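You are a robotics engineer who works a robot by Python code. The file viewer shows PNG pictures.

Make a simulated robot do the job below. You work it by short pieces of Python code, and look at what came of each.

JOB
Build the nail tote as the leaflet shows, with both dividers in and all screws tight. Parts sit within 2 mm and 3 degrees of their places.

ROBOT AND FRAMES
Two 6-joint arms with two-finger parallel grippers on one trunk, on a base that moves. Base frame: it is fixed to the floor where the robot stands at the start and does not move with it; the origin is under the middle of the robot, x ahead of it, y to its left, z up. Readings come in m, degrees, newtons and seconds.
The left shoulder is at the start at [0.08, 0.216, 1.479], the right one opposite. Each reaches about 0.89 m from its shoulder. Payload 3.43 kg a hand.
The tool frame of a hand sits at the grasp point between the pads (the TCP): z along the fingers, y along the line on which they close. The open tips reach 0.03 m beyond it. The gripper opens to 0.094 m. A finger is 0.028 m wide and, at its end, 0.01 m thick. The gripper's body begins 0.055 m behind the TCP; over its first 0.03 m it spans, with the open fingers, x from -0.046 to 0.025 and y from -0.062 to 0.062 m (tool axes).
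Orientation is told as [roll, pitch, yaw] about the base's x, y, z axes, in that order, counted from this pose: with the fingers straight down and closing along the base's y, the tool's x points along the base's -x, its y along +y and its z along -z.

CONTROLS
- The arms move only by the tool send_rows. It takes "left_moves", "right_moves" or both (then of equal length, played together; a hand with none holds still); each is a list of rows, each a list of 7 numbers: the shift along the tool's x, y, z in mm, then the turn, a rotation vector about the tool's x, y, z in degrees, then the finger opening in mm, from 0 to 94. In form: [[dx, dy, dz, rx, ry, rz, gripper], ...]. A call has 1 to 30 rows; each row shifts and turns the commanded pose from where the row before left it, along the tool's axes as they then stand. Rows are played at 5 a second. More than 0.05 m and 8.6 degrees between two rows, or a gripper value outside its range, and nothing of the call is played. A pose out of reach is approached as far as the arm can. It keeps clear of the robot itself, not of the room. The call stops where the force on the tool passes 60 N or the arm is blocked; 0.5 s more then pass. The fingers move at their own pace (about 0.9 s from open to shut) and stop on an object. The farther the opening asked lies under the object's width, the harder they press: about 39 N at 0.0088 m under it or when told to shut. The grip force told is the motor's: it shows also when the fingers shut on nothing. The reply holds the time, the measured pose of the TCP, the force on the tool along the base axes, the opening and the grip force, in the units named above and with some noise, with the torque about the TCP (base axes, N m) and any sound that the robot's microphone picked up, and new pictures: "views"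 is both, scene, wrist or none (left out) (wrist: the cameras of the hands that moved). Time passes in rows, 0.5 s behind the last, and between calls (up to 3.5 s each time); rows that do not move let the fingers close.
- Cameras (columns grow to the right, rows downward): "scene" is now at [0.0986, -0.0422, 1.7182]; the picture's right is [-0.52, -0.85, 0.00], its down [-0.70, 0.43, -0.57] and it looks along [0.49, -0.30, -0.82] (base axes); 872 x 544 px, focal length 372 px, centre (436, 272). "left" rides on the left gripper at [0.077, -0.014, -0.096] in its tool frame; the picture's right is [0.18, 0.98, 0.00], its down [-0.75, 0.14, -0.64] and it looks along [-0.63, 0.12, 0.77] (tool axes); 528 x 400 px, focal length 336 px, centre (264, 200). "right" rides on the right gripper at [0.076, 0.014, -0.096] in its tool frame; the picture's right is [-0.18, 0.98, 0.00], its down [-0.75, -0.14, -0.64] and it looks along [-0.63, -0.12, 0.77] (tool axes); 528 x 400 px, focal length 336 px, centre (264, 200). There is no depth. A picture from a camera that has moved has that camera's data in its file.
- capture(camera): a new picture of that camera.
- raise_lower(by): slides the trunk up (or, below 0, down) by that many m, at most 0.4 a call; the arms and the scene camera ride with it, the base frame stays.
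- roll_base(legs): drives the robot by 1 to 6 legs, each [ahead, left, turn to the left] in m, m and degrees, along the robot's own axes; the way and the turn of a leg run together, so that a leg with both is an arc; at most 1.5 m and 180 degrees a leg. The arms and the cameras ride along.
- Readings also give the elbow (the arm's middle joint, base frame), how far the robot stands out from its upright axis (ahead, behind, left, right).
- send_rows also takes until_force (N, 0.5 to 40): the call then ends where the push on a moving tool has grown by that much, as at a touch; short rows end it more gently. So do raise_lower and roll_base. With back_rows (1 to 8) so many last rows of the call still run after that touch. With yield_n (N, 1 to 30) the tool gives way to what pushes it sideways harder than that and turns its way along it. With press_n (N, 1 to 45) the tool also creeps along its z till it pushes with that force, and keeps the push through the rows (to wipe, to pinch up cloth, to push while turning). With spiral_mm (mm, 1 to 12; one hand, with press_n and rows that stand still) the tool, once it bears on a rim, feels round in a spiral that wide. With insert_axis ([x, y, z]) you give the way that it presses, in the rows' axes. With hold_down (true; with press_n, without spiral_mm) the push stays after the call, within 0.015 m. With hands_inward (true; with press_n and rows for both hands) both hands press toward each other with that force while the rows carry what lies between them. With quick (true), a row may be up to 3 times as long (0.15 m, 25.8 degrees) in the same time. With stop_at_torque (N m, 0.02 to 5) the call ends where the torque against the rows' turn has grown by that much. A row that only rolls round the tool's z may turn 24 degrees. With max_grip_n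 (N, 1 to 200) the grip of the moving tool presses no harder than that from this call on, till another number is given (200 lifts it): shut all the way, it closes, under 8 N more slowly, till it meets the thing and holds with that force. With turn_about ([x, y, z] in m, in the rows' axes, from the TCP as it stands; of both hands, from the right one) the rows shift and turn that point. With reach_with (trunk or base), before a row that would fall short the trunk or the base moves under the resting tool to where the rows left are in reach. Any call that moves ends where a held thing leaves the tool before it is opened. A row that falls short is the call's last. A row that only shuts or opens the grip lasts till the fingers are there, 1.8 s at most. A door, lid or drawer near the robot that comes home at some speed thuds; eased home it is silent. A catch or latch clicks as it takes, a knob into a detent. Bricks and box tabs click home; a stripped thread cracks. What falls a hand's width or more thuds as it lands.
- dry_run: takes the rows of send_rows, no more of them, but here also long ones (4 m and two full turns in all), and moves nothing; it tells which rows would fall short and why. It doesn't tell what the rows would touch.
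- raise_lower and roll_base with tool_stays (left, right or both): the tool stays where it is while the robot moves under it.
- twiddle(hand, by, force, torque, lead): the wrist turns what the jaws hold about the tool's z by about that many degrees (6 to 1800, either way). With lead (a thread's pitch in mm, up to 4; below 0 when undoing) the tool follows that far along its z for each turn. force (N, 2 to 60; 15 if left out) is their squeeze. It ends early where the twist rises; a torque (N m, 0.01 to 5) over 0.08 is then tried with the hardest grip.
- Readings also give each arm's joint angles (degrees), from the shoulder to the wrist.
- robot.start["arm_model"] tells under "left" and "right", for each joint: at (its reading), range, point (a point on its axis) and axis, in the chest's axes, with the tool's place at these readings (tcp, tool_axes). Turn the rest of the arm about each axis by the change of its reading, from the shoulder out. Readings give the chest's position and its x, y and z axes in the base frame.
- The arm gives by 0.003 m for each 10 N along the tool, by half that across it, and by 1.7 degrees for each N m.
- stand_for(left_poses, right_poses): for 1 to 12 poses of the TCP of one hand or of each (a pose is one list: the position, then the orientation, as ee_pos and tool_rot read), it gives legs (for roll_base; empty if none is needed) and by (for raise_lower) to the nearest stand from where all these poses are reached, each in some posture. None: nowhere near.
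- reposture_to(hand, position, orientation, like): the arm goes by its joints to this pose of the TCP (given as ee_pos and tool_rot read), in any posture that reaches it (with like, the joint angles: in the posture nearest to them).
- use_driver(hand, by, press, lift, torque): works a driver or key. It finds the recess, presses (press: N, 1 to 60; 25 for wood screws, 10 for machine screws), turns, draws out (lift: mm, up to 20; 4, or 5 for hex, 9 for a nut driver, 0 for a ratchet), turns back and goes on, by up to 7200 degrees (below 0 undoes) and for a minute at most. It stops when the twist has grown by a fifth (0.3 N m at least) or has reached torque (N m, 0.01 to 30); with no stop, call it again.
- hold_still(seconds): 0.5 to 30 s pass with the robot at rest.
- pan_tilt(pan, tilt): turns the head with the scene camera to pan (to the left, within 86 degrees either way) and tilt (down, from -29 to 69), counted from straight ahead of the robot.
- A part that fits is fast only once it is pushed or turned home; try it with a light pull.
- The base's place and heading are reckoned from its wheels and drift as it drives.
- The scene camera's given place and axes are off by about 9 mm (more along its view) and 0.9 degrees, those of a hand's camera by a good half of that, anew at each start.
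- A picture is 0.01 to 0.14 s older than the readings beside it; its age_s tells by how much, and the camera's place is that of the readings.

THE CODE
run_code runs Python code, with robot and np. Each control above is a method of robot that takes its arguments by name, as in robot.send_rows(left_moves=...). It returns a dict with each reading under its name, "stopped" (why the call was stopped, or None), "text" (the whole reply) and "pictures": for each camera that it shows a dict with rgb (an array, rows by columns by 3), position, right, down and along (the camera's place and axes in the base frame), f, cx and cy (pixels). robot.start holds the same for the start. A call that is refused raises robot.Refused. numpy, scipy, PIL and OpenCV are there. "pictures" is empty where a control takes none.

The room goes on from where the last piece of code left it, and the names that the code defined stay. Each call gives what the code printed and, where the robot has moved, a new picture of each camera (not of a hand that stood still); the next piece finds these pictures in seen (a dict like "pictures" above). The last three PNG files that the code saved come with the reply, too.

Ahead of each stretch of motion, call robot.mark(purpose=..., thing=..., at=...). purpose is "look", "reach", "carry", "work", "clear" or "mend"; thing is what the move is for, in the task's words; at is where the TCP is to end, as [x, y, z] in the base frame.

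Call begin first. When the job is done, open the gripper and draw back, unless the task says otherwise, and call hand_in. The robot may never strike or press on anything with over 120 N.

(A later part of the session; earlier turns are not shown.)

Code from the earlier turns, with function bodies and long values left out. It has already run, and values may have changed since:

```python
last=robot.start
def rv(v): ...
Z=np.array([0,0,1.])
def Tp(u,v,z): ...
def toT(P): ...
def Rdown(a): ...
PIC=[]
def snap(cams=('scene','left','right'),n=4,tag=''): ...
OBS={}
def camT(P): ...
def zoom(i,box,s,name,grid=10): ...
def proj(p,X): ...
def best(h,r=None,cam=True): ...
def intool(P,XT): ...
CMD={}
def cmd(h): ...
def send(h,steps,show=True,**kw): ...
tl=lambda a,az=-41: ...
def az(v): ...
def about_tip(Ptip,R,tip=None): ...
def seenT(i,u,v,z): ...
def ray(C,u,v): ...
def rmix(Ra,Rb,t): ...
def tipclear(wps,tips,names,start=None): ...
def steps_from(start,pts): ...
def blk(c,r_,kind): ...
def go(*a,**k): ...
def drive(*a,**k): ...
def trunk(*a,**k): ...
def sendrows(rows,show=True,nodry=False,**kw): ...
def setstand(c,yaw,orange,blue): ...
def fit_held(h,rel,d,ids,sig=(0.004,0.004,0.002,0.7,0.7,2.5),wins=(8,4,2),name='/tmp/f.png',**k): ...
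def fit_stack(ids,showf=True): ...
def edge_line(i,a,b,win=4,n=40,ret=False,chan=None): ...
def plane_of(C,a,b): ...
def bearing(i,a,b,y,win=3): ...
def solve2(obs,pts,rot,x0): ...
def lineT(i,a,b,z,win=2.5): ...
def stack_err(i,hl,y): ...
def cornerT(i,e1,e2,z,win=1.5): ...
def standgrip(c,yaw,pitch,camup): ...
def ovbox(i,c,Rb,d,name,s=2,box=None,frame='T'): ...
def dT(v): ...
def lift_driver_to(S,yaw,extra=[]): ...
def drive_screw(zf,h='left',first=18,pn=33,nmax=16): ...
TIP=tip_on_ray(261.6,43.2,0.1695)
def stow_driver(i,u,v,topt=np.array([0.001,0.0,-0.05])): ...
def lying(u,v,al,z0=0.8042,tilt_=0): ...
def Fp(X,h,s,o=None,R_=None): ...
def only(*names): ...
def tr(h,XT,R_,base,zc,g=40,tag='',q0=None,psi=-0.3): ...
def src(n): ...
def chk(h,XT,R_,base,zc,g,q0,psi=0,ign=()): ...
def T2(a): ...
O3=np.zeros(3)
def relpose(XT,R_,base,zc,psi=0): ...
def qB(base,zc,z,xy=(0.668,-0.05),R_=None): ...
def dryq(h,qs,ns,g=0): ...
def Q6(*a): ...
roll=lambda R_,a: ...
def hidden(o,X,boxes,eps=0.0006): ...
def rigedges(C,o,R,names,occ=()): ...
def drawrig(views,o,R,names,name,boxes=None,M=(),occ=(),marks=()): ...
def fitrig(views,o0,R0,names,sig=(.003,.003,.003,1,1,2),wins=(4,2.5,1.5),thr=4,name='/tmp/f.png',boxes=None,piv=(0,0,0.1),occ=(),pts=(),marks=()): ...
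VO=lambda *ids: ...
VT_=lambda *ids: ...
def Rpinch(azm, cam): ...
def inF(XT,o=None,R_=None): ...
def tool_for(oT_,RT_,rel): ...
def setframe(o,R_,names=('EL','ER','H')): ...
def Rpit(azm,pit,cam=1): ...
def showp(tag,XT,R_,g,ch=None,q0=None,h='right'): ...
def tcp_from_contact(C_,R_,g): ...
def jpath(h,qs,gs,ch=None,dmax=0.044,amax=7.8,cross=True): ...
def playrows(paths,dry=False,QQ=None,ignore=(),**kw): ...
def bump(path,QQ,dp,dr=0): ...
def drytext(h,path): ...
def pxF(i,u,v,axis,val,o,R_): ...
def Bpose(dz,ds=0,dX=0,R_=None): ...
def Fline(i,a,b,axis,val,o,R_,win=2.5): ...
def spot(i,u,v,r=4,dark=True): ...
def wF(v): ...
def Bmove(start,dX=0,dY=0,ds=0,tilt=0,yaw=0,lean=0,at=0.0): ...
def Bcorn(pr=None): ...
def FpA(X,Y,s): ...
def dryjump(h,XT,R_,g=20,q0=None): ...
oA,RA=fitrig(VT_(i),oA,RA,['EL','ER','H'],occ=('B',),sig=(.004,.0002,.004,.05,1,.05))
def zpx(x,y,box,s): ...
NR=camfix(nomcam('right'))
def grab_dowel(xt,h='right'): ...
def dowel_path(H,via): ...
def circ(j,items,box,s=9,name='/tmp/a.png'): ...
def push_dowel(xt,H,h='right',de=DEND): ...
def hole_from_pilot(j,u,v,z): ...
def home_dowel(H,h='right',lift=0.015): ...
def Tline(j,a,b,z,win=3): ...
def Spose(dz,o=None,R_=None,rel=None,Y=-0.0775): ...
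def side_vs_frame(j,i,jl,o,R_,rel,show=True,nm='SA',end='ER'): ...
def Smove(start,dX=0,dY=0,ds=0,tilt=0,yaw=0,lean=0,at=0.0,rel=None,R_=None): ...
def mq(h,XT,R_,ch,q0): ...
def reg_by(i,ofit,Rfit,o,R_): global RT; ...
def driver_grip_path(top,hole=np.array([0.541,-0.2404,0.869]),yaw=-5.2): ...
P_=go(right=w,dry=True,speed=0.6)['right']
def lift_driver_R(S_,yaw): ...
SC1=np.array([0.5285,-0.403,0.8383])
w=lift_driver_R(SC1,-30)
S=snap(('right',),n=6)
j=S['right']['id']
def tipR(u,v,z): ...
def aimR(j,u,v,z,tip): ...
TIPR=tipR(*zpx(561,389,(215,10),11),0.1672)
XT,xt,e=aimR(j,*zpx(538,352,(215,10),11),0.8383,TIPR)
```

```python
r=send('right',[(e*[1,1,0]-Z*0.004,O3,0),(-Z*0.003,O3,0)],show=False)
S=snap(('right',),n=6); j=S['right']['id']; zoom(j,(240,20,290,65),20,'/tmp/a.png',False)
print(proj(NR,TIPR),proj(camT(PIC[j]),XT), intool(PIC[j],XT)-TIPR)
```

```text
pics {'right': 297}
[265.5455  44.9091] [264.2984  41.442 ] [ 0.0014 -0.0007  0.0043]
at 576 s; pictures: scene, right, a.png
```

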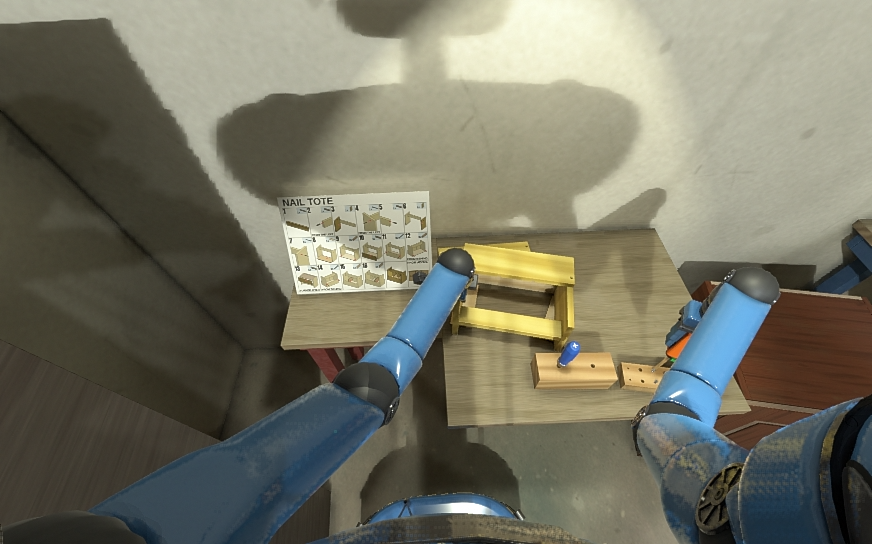

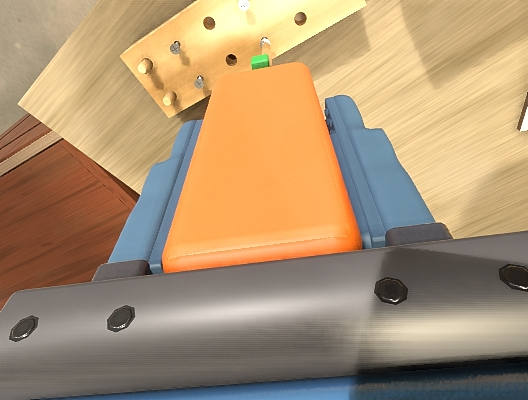

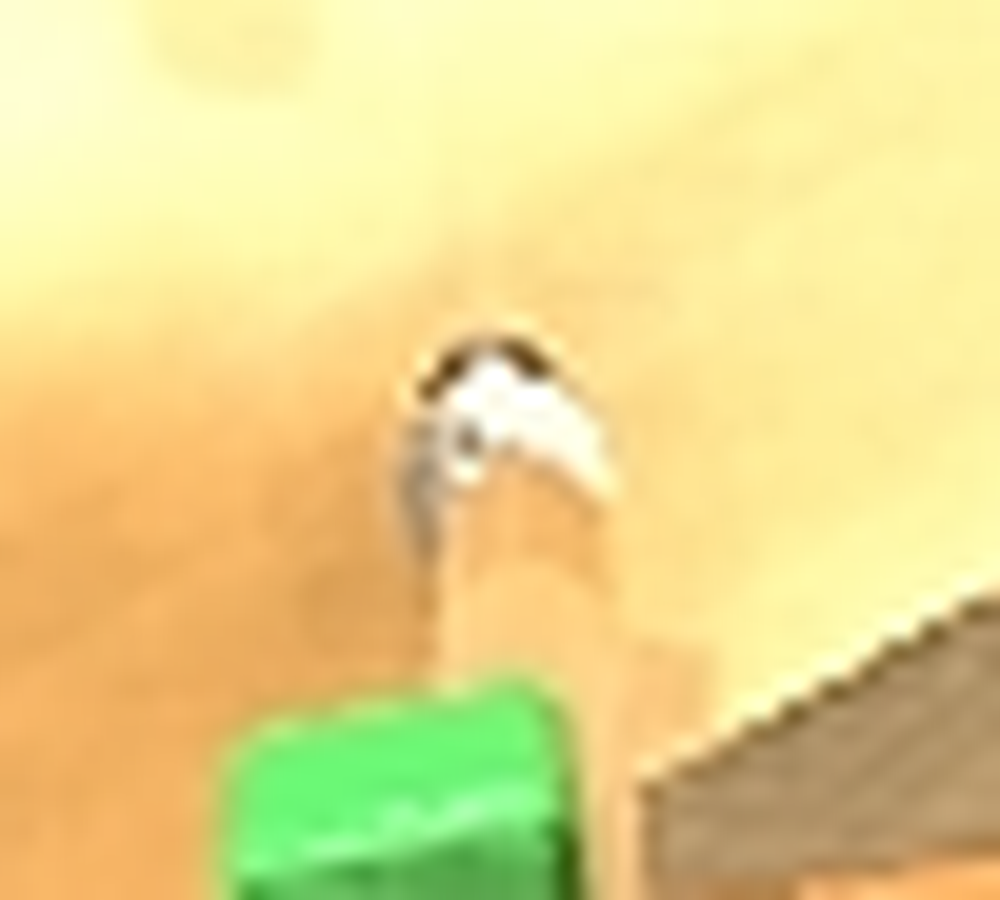

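```python
def set_bit(e,zs=0.8383,roll=-45):
    robot.mark(purpose='work',thing='screw',at=list(map(float,best('right')[0]-Z*0.006)))
    r=send('right',[(e*[1,1,0]-Z*0.002,O3,0)]+[(-Z*0.002,O3,0)]*6,until_force=4,show=False)
    p,R=best('right'); z0=(toT(p)[2]-zs)*1000; print('touch',r['stopped'] is not None,round(z0,1),r['right_force'])
    rows=[[0,0,0,0,0,0,0]]*2+[[0,0,0,0,0,roll/6,0]]*6+[[0,0,0,0,0,0,0]]*2
    r=sendrows({'right':rows},False,press_n=6,turn_about=[float(x) for x in TIPR])
    p,R=best('right'); print('after roll',round((toT(p)[2]-zs)*1000,1),r['right_force'],r['right_wrist_torque'],r.get('heard'),r['stopped'],'yaw',az(-R[:,0]))
    return r
XT,xt,e=aimR(j,*zpx(508,480,(240,20),20),0.8383,TIPR)
r=set_bit(e)
S=snap(('right',),n=6); j=S['right']['id']; zoom(j,(240,20,290,65),20,'/tmp/a.png',False)
```

```text
target [ 0.5295 -0.4075  0.8383] in tool [  0.3  -2.6 171.5] error [-0.3 -0.5 -4.3]
touch True 168.0 [-0.1, -0.4, -2.0]
after roll 165.0 [0.1, -1.2, 3.8] [-0.1, -0.01, 0.03] None None yaw 15.357013054327332
pics {'right': 298}
at 580 s; pictures: scene, right, a.png
```

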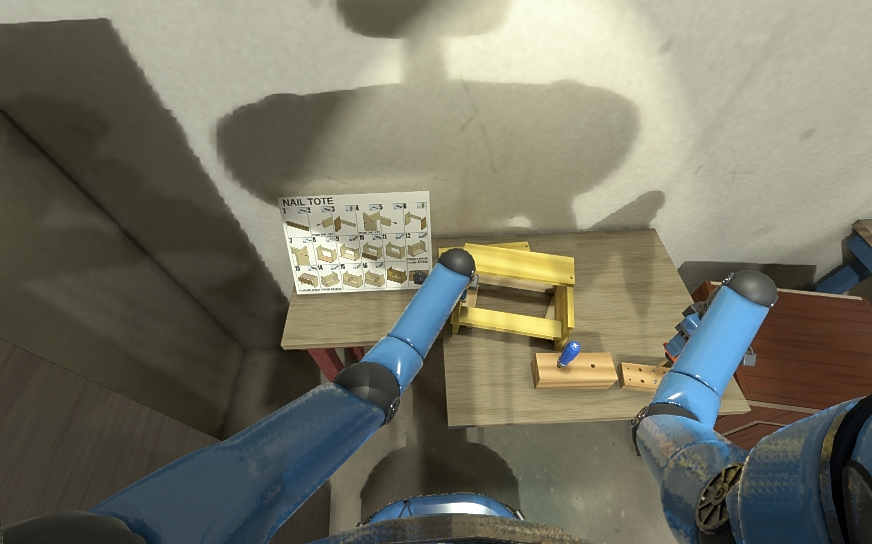

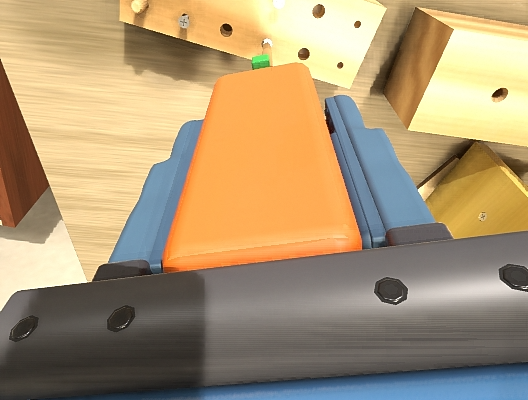

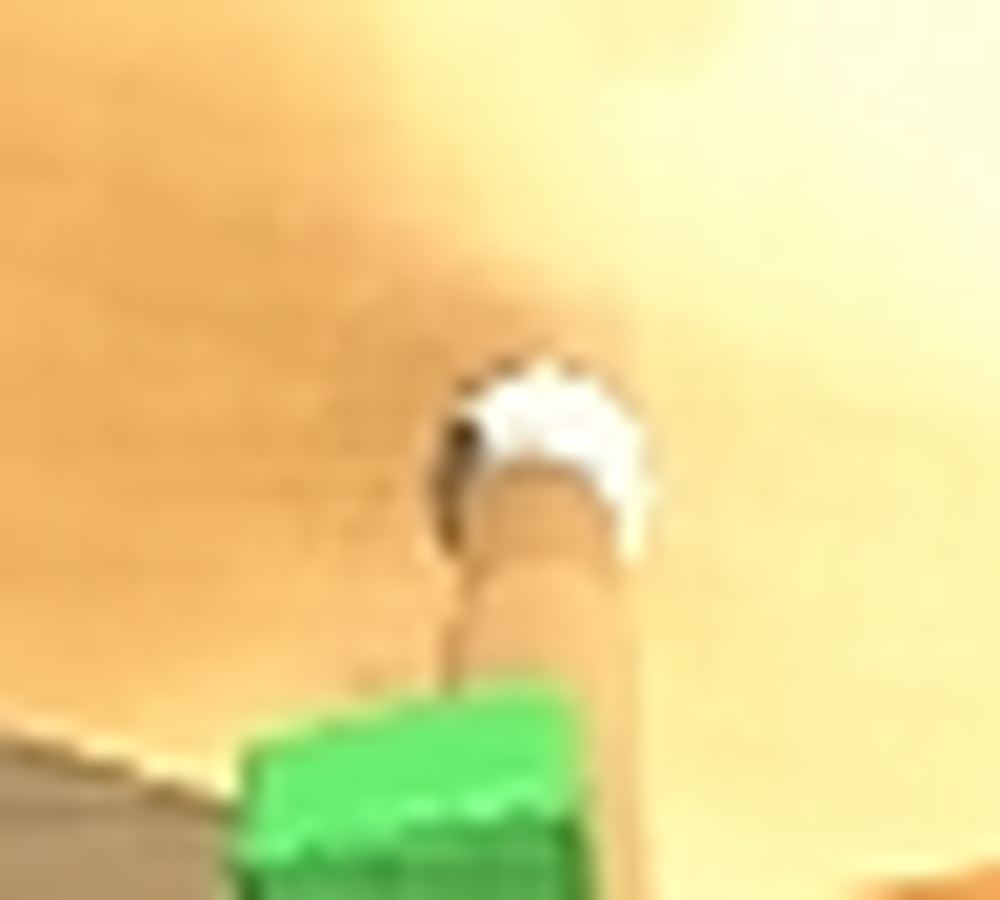

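```python
TIPR=tipR(*zpx(540,520,(240,20),20),0.167); PT=TIPR+np.array([0,-0.0003,0.033]); print(TIPR,PT)
SL,SR=FpA(0.1425,-0.085,0.069),FpA(-0.1425,-0.085,0.069)
def lift_screw():
    r=send('right',[(Z*0.006,O3,0),(Z*0.012,O3,0),(Z*0.014,O3,0),(Z*0.012,O3,0)],show=False); CMD.pop('right',None); print(r['right_force'],toT(best('right')[0])); return r
robot.mark(purpose='carry',thing='screw',at=list(map(float,Tp(*(SR+[0,0,0.185])))))
r=lift_screw()
S=snap(('right',),n=6); j=S['right']['id']; zoom(j,(240,10,290,65),18,'/tmp/a.png',False)
print(proj(NR,PT))
R10=Rdown(10)
def pw(pts,tip): return [(about_tip(Tp(*t),R_,tip),R_,0) for t,R_ in pts]
w=pw([((0.60,-0.39,0.885),tl(3,-38)@R10),((0.70,-0.31,0.975),tl(6,-26)@R10),((SR[0]-0.005,SR[1]-0.012,SR[2]+0.02),tl(4,-17)@R10),((SR[0],SR[1],SR[2]+0.007),tl(1.5,-17)@R10)],PT)
P_=go(right=w,dry=True,speed=0.7)['right']; print(tipclear(P_[:-2],[PT],['f_ER','f_SA','sblock','dblock'],start=cmd('right')))
```

```text
[-0.0001 -0.0014  0.167 ] [-0.0001 -0.0017  0.2   ]
[0.0, 0.1, -2.4] [ 0.5286 -0.4046  1.0451]
pics {'right': 299}
[266.2356  33.7623]
right rows 11 min margin -1.7 max step 5.2 end [  17.   44.    0.   71.   -0. -114.  -26.]
right hand would fall short: row 7 (row 7: joint 5 at its end (1 is at the shoulder); short by 0.012 m and 0.0 degrees; another posture of the arm reaches the last pose; with reach_with the robot looks for a place from which the rows are in reach)
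(np.float64(0.016141641761856132), 'sblock', array([ 0.529, -0.406,  0.845]))
at 582 s; pictures: scene, right, a.png
```

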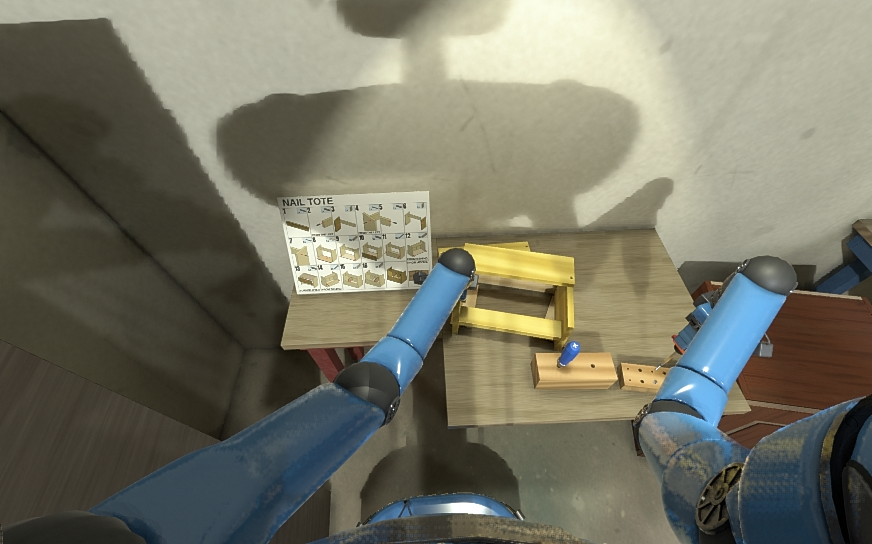

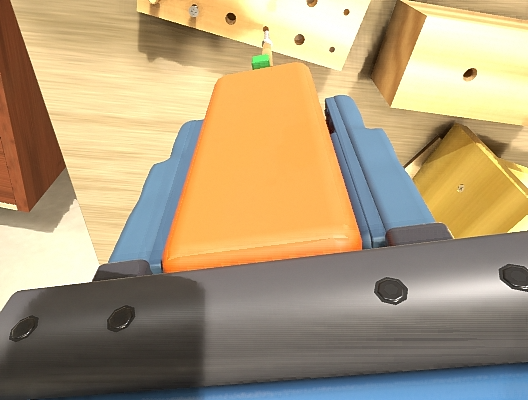

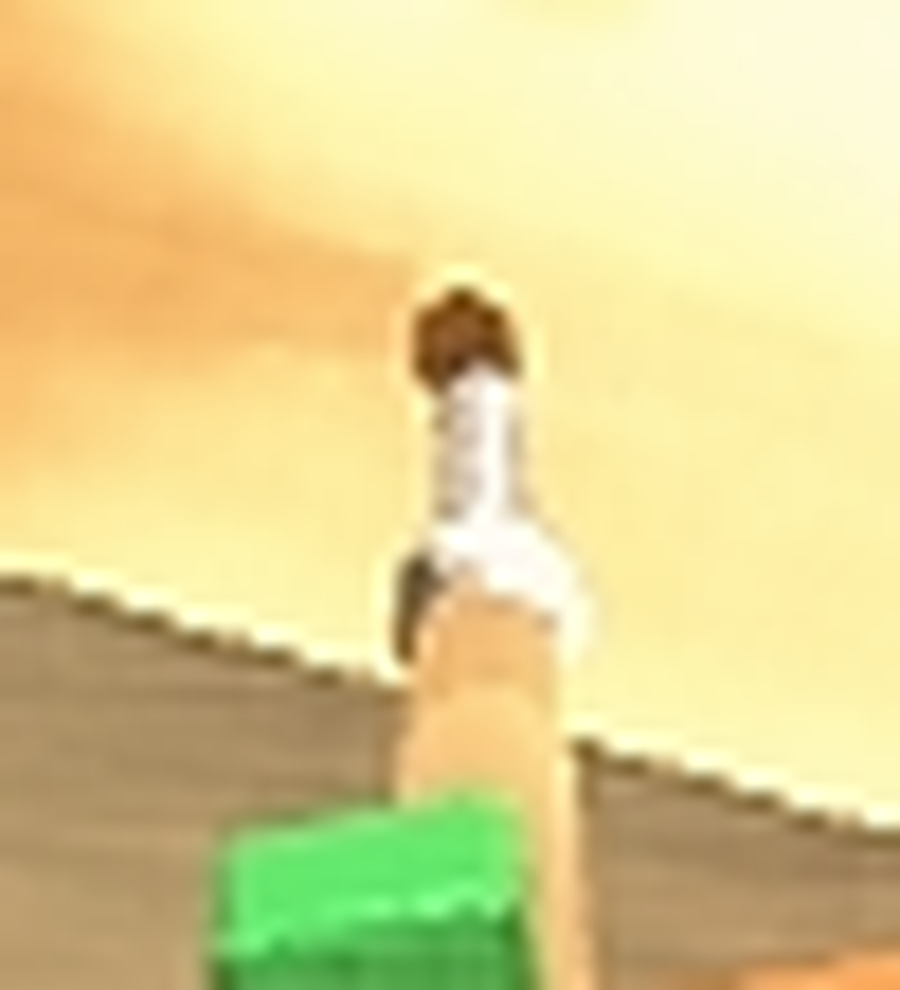

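```python
PT=tipR(*zpx(478,390,(240,10),18),0.2005); print(PT)
w=pw([((0.61,-0.385,0.885),tl(5,-38)@R10),((0.715,-0.31,0.965),tl(9,-26)@R10),((SR[0]-0.003,SR[1]-0.014,SR[2]+0.018),tl(5.5,-17)@R10),((SR[0],SR[1],SR[2]+0.007),tl(1.8,-17)@R10)],PT)
P_=go(right=w,dry=True,speed=0.7)['right']; print(tipclear(P_[:-1],[PT],['f_ER','f_SA'],start=cmd('right')))
for p_ in P_[-4:]: print(inF(toT(p_[0]+p_[1]@PT),oA,RA).round(4))
```

```text
[ 0.0017 -0.0015  0.2005]
right rows 11 min margin 0.2 max step 5.7 end [  17.   44.    0.   71.   -0. -114.  -26.]
every row is in reach
(np.float64(0.01298545117028757), 'f_SA', array([ 0.745, -0.229,  0.973]))
[-0.2193 -0.0919  0.0765]
[-0.1863 -0.0978  0.0721]
[-0.1542 -0.0973  0.0692]
[-0.1425 -0.092   0.069 ]
at 582 s; pictures: scene
```

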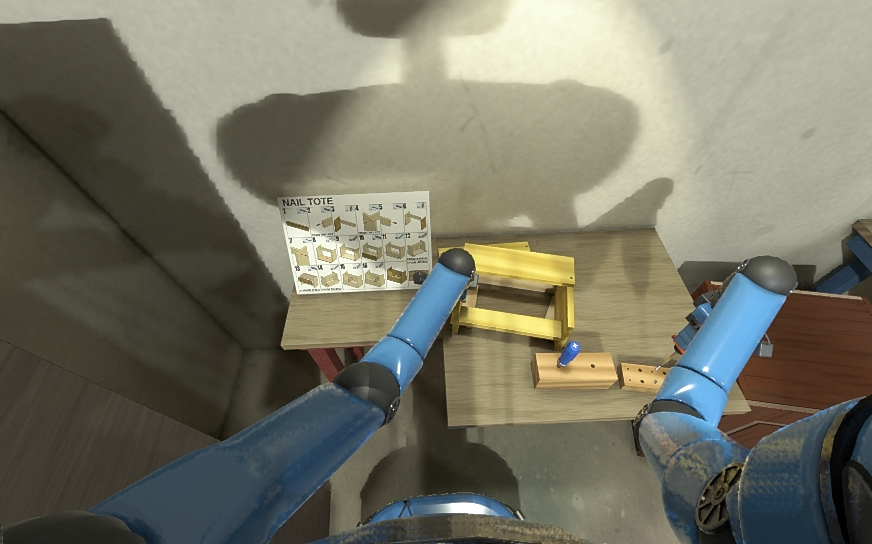

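```python
w=pw([((0.62,-0.39,0.885),tl(4,-38)@R10),((0.735,-0.32,0.962),tl(6,-26)@R10),((SR[0]+0.006,SR[1]-0.022,SR[2]+0.017),tl(4.5,-17)@R10),((SR[0],SR[1],SR[2]+0.007),tl(1.8,-17)@R10)],PT)
P_=go(right=w,dry=True,speed=0.7)['right']; print(tipclear(P_[:-1],[PT],['f_ER','f_SA'],start=cmd('right')))
r=go(right=w,speed=0.7)
S=snap(('right','scene'),n=6); j=S['right']['id']; zoom(j,(240,10,290,65),18,'/tmp/a.png',False)
print(proj(NR,PT),proj(camT(PIC[j]),SR))
```

```text
right rows 12 min margin 0.9 max step 4.4 end [  17.   44.    0.   71.   -0. -114.  -26.]
every row is in reach
(np.float64(0.01299966532839406), 'f_SA', array([ 0.75 , -0.233,  0.973]))
right rows 12 min margin 0.9 max step 4.4 end [  17.   44.    0.   71.   -0. -114.  -26.]
t 584.7 stopped: None
  left [0.728, -0.0834, 0.9774] [22.6, 0.0, -117.7] F [-0.5, 0.6, 14.1]  T [0.04, 0.0, -0.03] w 0.0 gf 30.2
  right [0.6757, -0.3737, 1.1706] [-0.9, -1.6, -3.8] F [0.0, -0.4, -2.9]  T [0.01, 0.02, 0.0] w 0.0459 gf 38.6
  > stops so far: 2, the hardest at 89 N
   right T [ 0.7452 -0.214   1.1705] err mm [2.  0.  1.8] deg 0.31
pics {'right': 300, 'scene': 301}
[266.0833  31.1944] [265.5949  25.3729]
at 585 s; pictures: scene, right, a.png
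```

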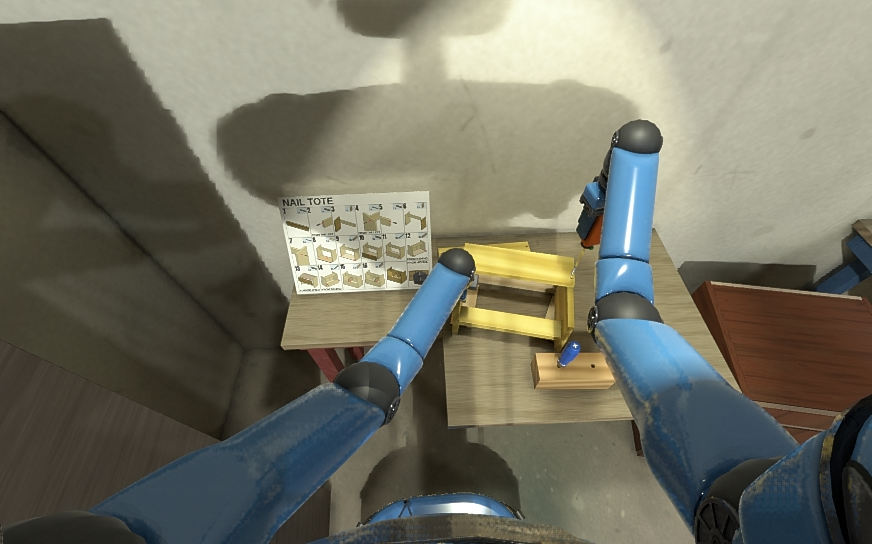

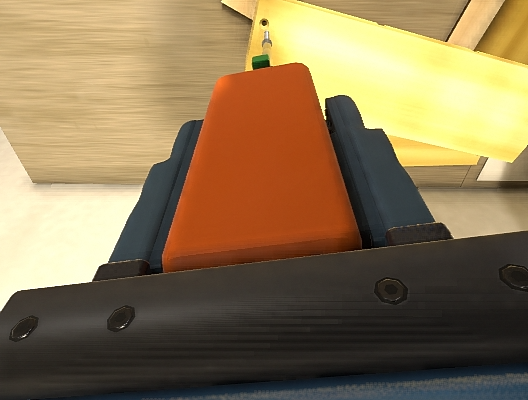

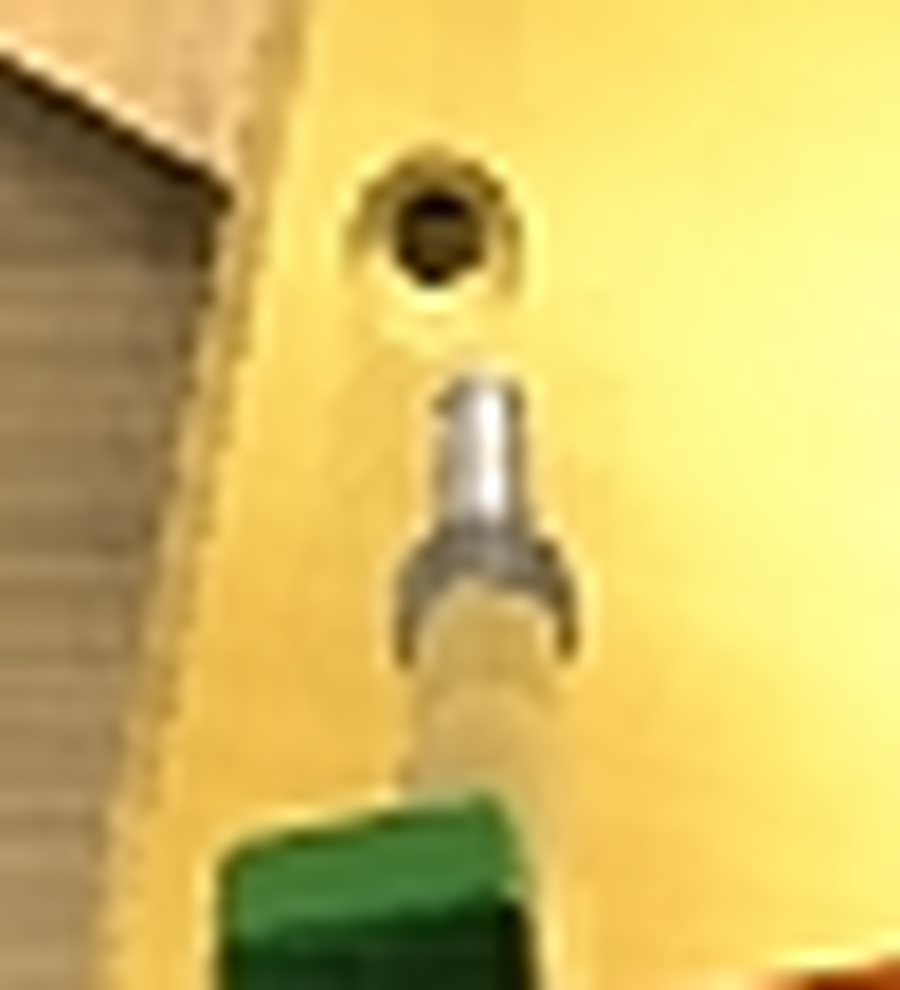

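```python
XT,xt,e=aimR(j,*zpx(436,248,(240,10),18),SR[2],PT)
r=send('right',[(e*[0.6,0.6,0.45],O3,0),(e*[0.4,0.4,0.3],O3,0)],show=False)
S=snap(('right',),n=6); j=S['right']['id']; zoom(j,(240,10,290,65),18,'/tmp/a.png',False)
print(proj(NR,PT),proj(camT(PIC[j]),XT),intool(PIC[j],XT)-PT,last['right_joint angles'])
```

```text
target [ 0.7464 -0.2196  0.9612] in tool [  5.7  -2.8 209.7] error [-3.9 -1.1 -9.3]
pics {'right': 302}
[266.0833  31.1944] [266.7264  30.8874] [-0.      0.0005  0.0007] [16.8, 43.6, 0.0, 71.7, -0.2, -113.5, -26.2]
at 585 s; pictures: scene, right, a.png
```

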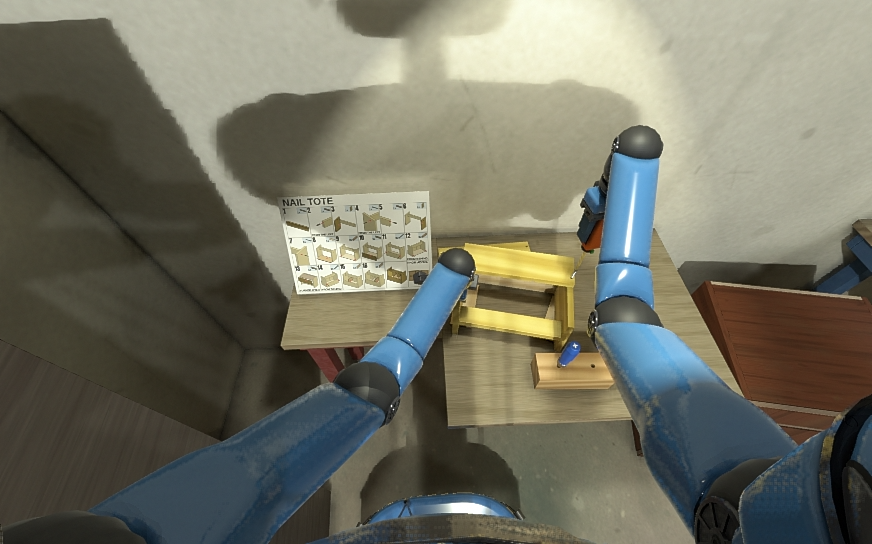

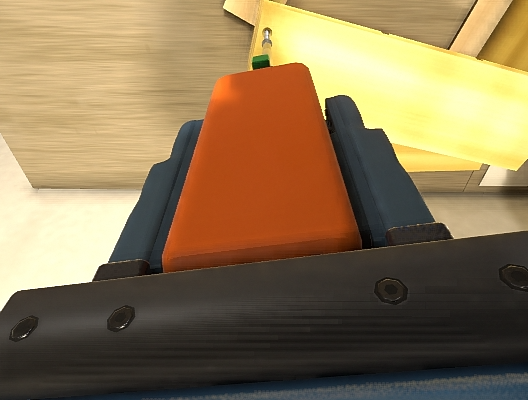

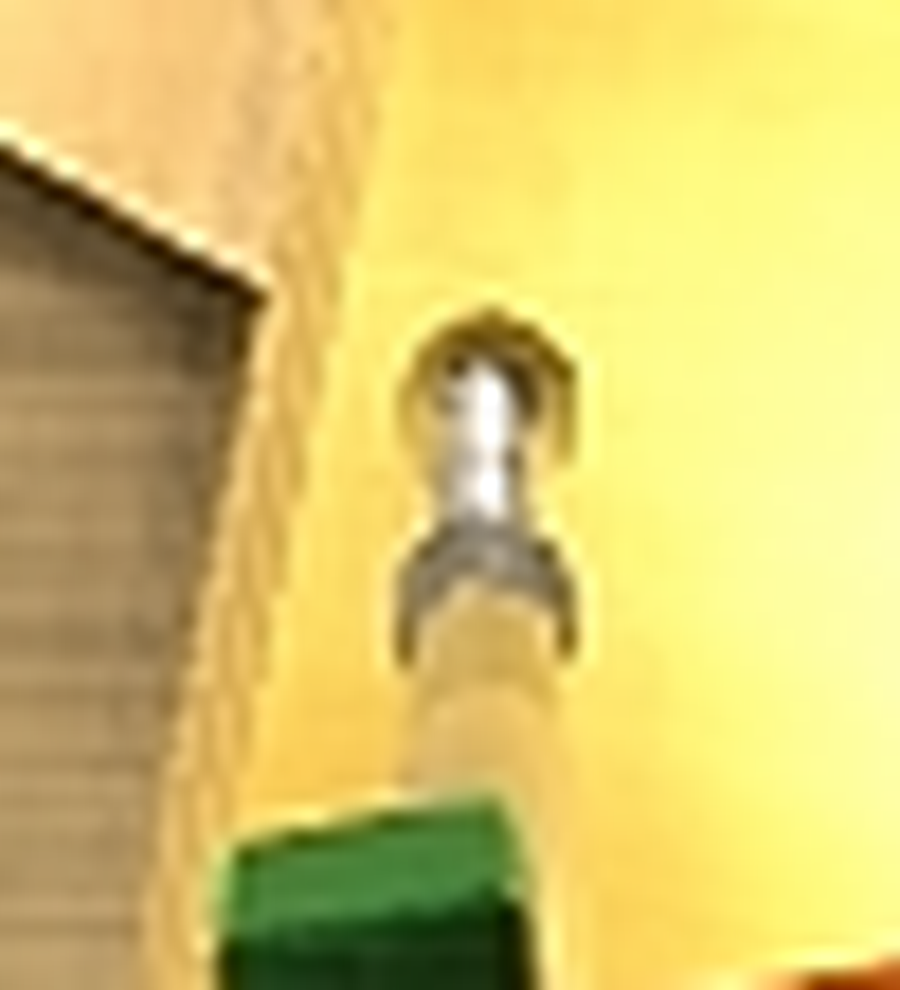

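```python
def feed_screw(e,zf,n=8,Rup=None):
    pm,Rm=best('right'); pc,Rc=cmd('right'); dn=-Z if Rup is None else Rup
    wv=np.degrees(np.cross(Rm[:,2],dn)); pt0=pc+Rc@PT+e*[1,1,0]; pts=[]
    for k in range(1,n+1):
        R_=rv(wv*min(1,k/5))@Rc; pts.append((about_tip(pt0+dn*0.003*k,R_,PT),R_,0))
    robot.mark(purpose='work',thing='screw',at=list(map(float,pm+dn*0.034)))
    r=send('right',steps_from((pc,Rc),pts),until_force=3,show=False); p,R=best('right')
    print('stopped',r['stopped'] is not None,'above',round((toT(p)[2]-zf)*1000,1),'lean',np.degrees(np.cross(R[:,2],dn)).round(2),r['right_force'],r['right_wrist_torque']); return r
r=feed_screw(best('right')[1]@[0,0.0004,0],SR[2])
S=snap(('right',),n=6); j=S['right']['id']; zoom(j,(240,10,290,65),18,'/tmp/a.png',False)
```

```text
stopped True above 180.0 lean [ 0.05  0.03 -0.  ] [-0.8, -0.6, -2.0] [-0.01, 0.0, 0.05]
pics {'right': 303}
at 588 s; pictures: scene, right, a.png
```

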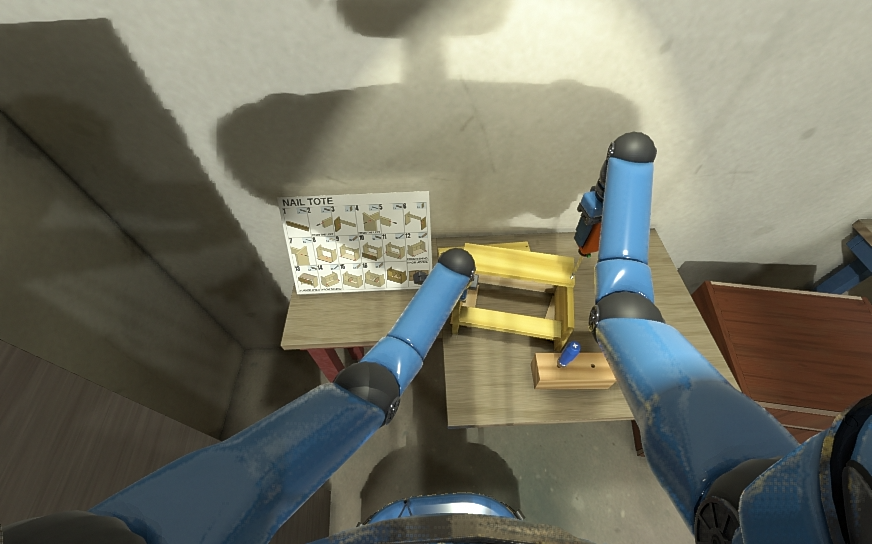

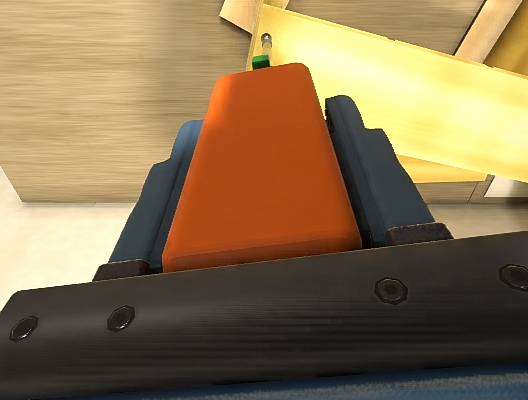

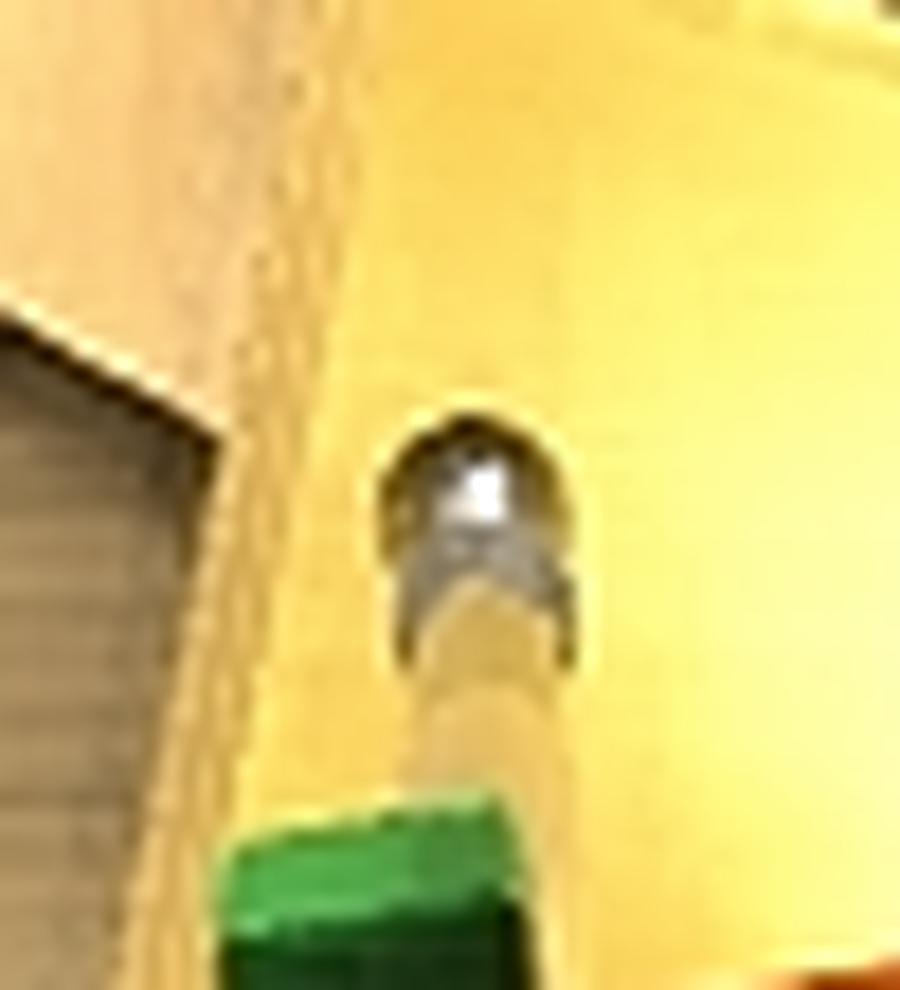

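```python
r=drive_screw(SR[2],h='right')
print(r['left_force'],r['left_wrist_torque'])
S=snap(n=6); j=S['right']['id']; zoom(j,(240,10,290,65),18,'/tmp/a.png',False)
```

```text
591.7 above 167.4 [-1.7, 0.3, 25.6] [-0.04, 0.26, 0.42] None None
593.0 above 163.8 [-2.9, 0.5, 25.5] [0.08, 0.31, 0.49] None None
594.2 above 163.2 [-2.2, 1.0, 30.1] [-0.04, 0.27, 0.75] click None
[3.3, -2.9, 13.6] [-0.12, -0.11, 0.0]
pics {'scene': 304, 'left': 305, 'right': 306}
at 594 s; pictures: scene, right, a.png
```

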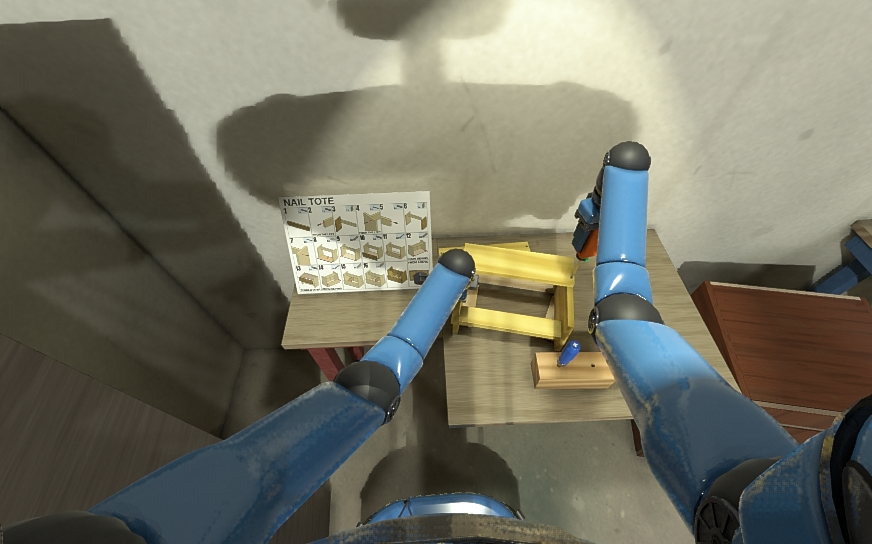

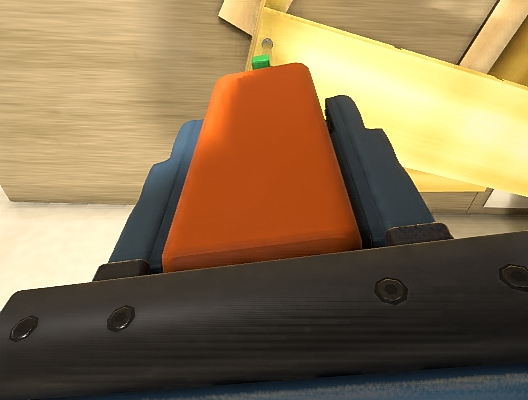

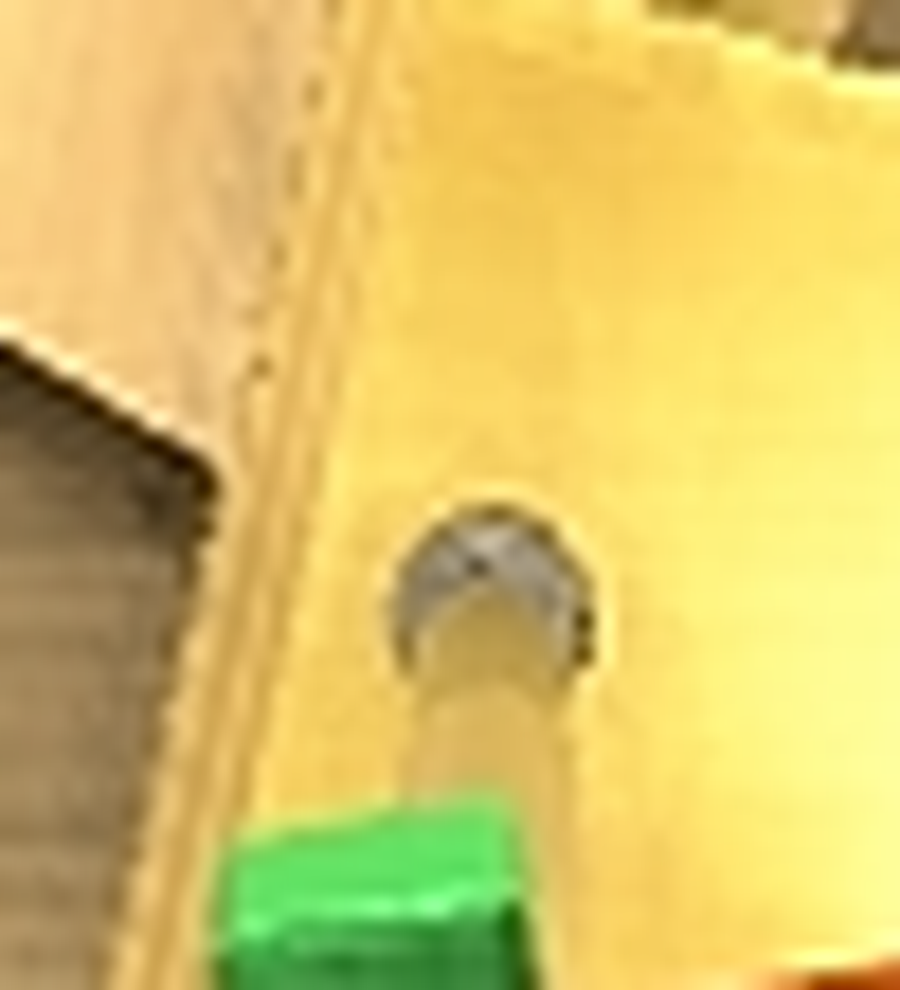

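```python
def leave_screw():
    r=send('right',[(Z*0.014,O3,0),(Z*0.014,O3,0),(Z*0.012,O3,0)],show=False); CMD.pop('right',None); print(r['right_force'],toT(best('right')[0])); return r
robot.mark(purpose='clear',thing='screw',at=list(map(float,best('right')[0]+Z*0.018)))
r=leave_screw()
S=snap(('right',),n=6); j=S['right']['id']; zoom(j,(240,10,290,65),14,'/tmp/b.png',False)
SC2=np.array([0.4998,-0.401,0.8383]); R30=Rdown(-30)
w=pw([((0.73,-0.29,0.975),tl(3,-24)@rmix(R10,R30,0.25)),((0.60,-0.385,0.895),tl(2,-38)@rmix(R10,R30,0.7)),((SC2[0]+0.012,SC2[1]+0.002,0.865),R30),((SC2[0],SC2[1],SC2[2]+0.008),R30)],TIPR)
robot.mark(purpose='reach',thing='screw',at=list(map(float,w[-1][0]-Z*0.01)))
r=go(right=w,speed=0.75)
S=snap(('right',),n=6); j=S['right']['id']; zoom(j,(240,20,290,65),20,'/tmp/a.png',False)
print(proj(NR,TIPR),proj(camT(PIC[j]),SC2))
```

```text
[0.0, 0.5, -4.2] [ 0.7473 -0.2184  1.1443]
pics {'right': 307}
right rows 11 min margin 4.5 max step 3.4 end [  48.   20.    0.   85.   -0. -105.  -17.]
t 598.0 stopped: None
  left [0.7279, -0.0833, 0.9774] [22.5, 0.2, -117.5] F [-1.0, 1.2, 13.9]  T [-0.01, 0.02, -0.03] w 0.0 gf 30.4
  right [0.3918, -0.4987, 1.014] [-0.1, -0.2, -43.6] F [-0.6, 0.4, -3.6]  T [-0.01, 0.02, 0.0] w 0.0459 gf 39.3
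  > stops so far: 2, the hardest at 89 N
   right T [ 0.4986 -0.4017  1.0129] err mm [-2.3 -1.5 -0.4] deg 0.18
pics {'right': 308}
[266.525  45.525] [270.2187  42.4946]
at 598 s; pictures: scene, right, b.png, a.png
```

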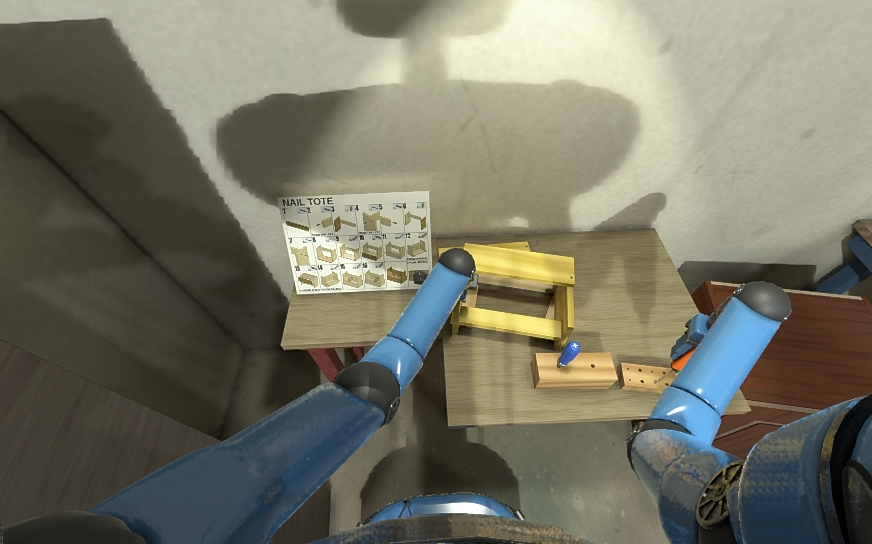

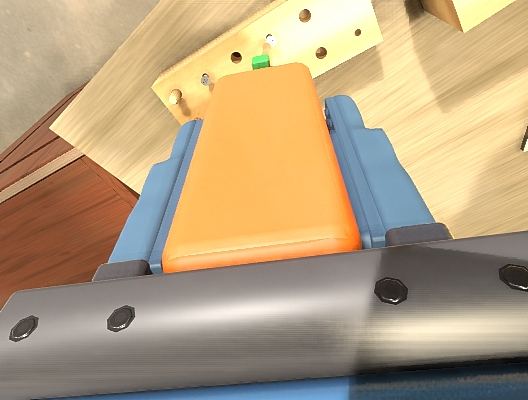

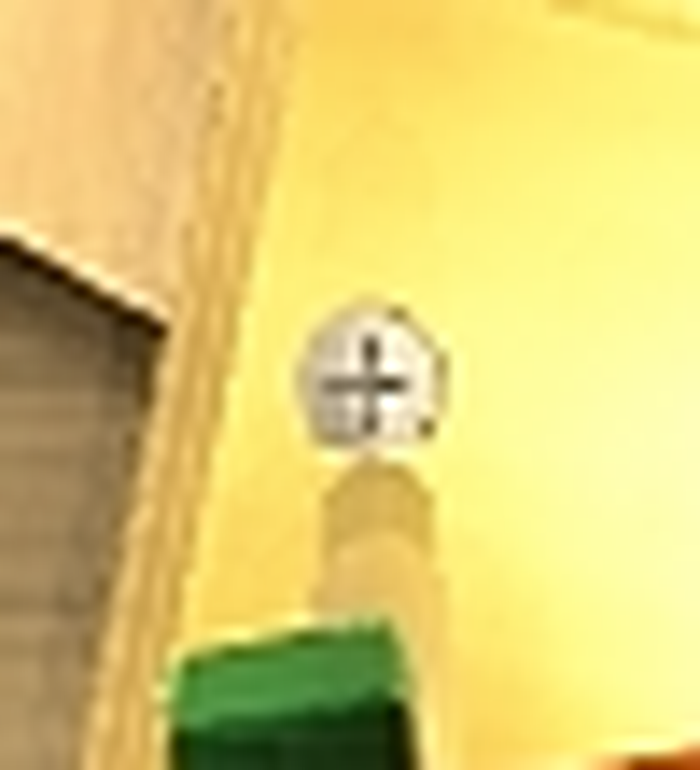

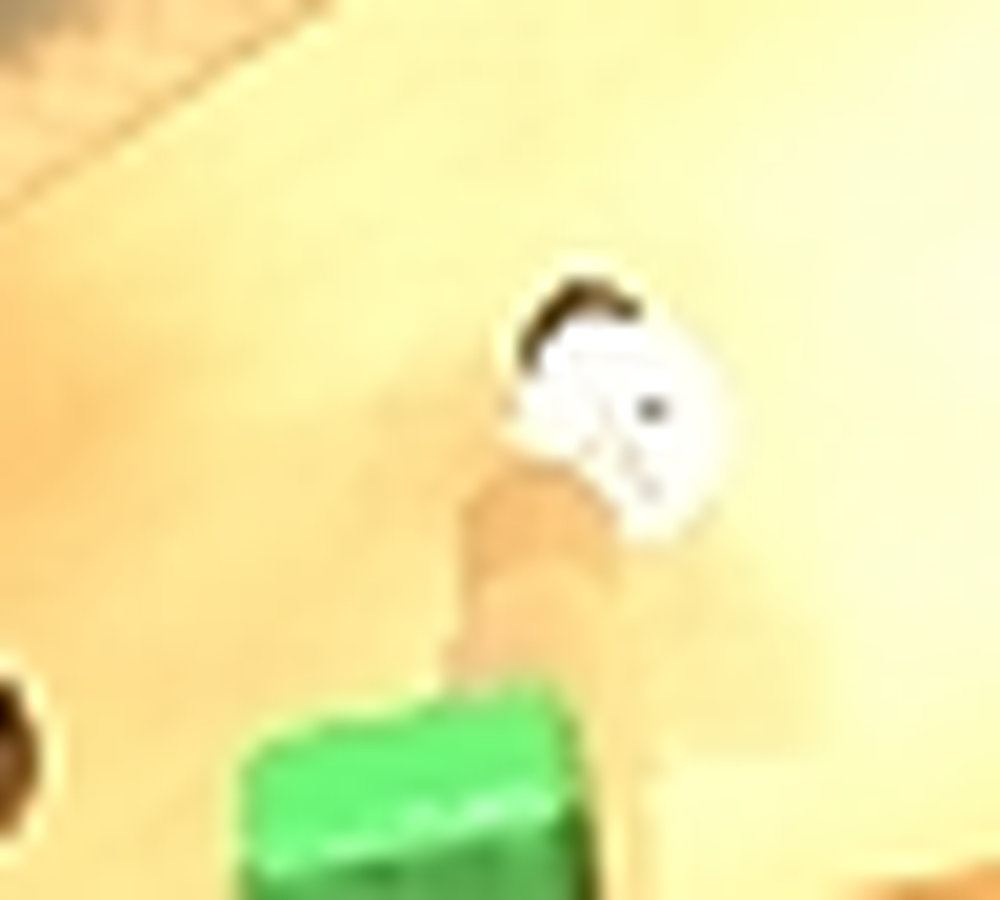

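```python
TIPR=tipR(*zpx(541,492,(240,20),20),0.166); print(TIPR)
XT,xt,e=aimR(j,*zpx(622,430,(240,20),20),0.8383,TIPR)
r=send('right',[(e*[1,1,0]-Z*0.002,O3,0),(-Z*0.002,O3,0)],show=False)
S=snap(('right',),n=6); j=S['right']['id']; zoom(j,(240,20,290,65),20,'/tmp/a.png',False)
print(proj(NR,TIPR),proj(camT(PIC[j]),XT), intool(PIC[j],XT)-TIPR)
```

```text
[ 0.0011 -0.0012  0.166 ]
target [ 0.4992 -0.4001  0.8383] in tool [  0.5   1.8 174.3] error [ 2.5  1.7 -8.3]
pics {'right': 309}
[266.575  44.125] [263.0558  42.5479] [-0.     -0.0027  0.006 ]
at 599 s; pictures: scene, right, a.png
```

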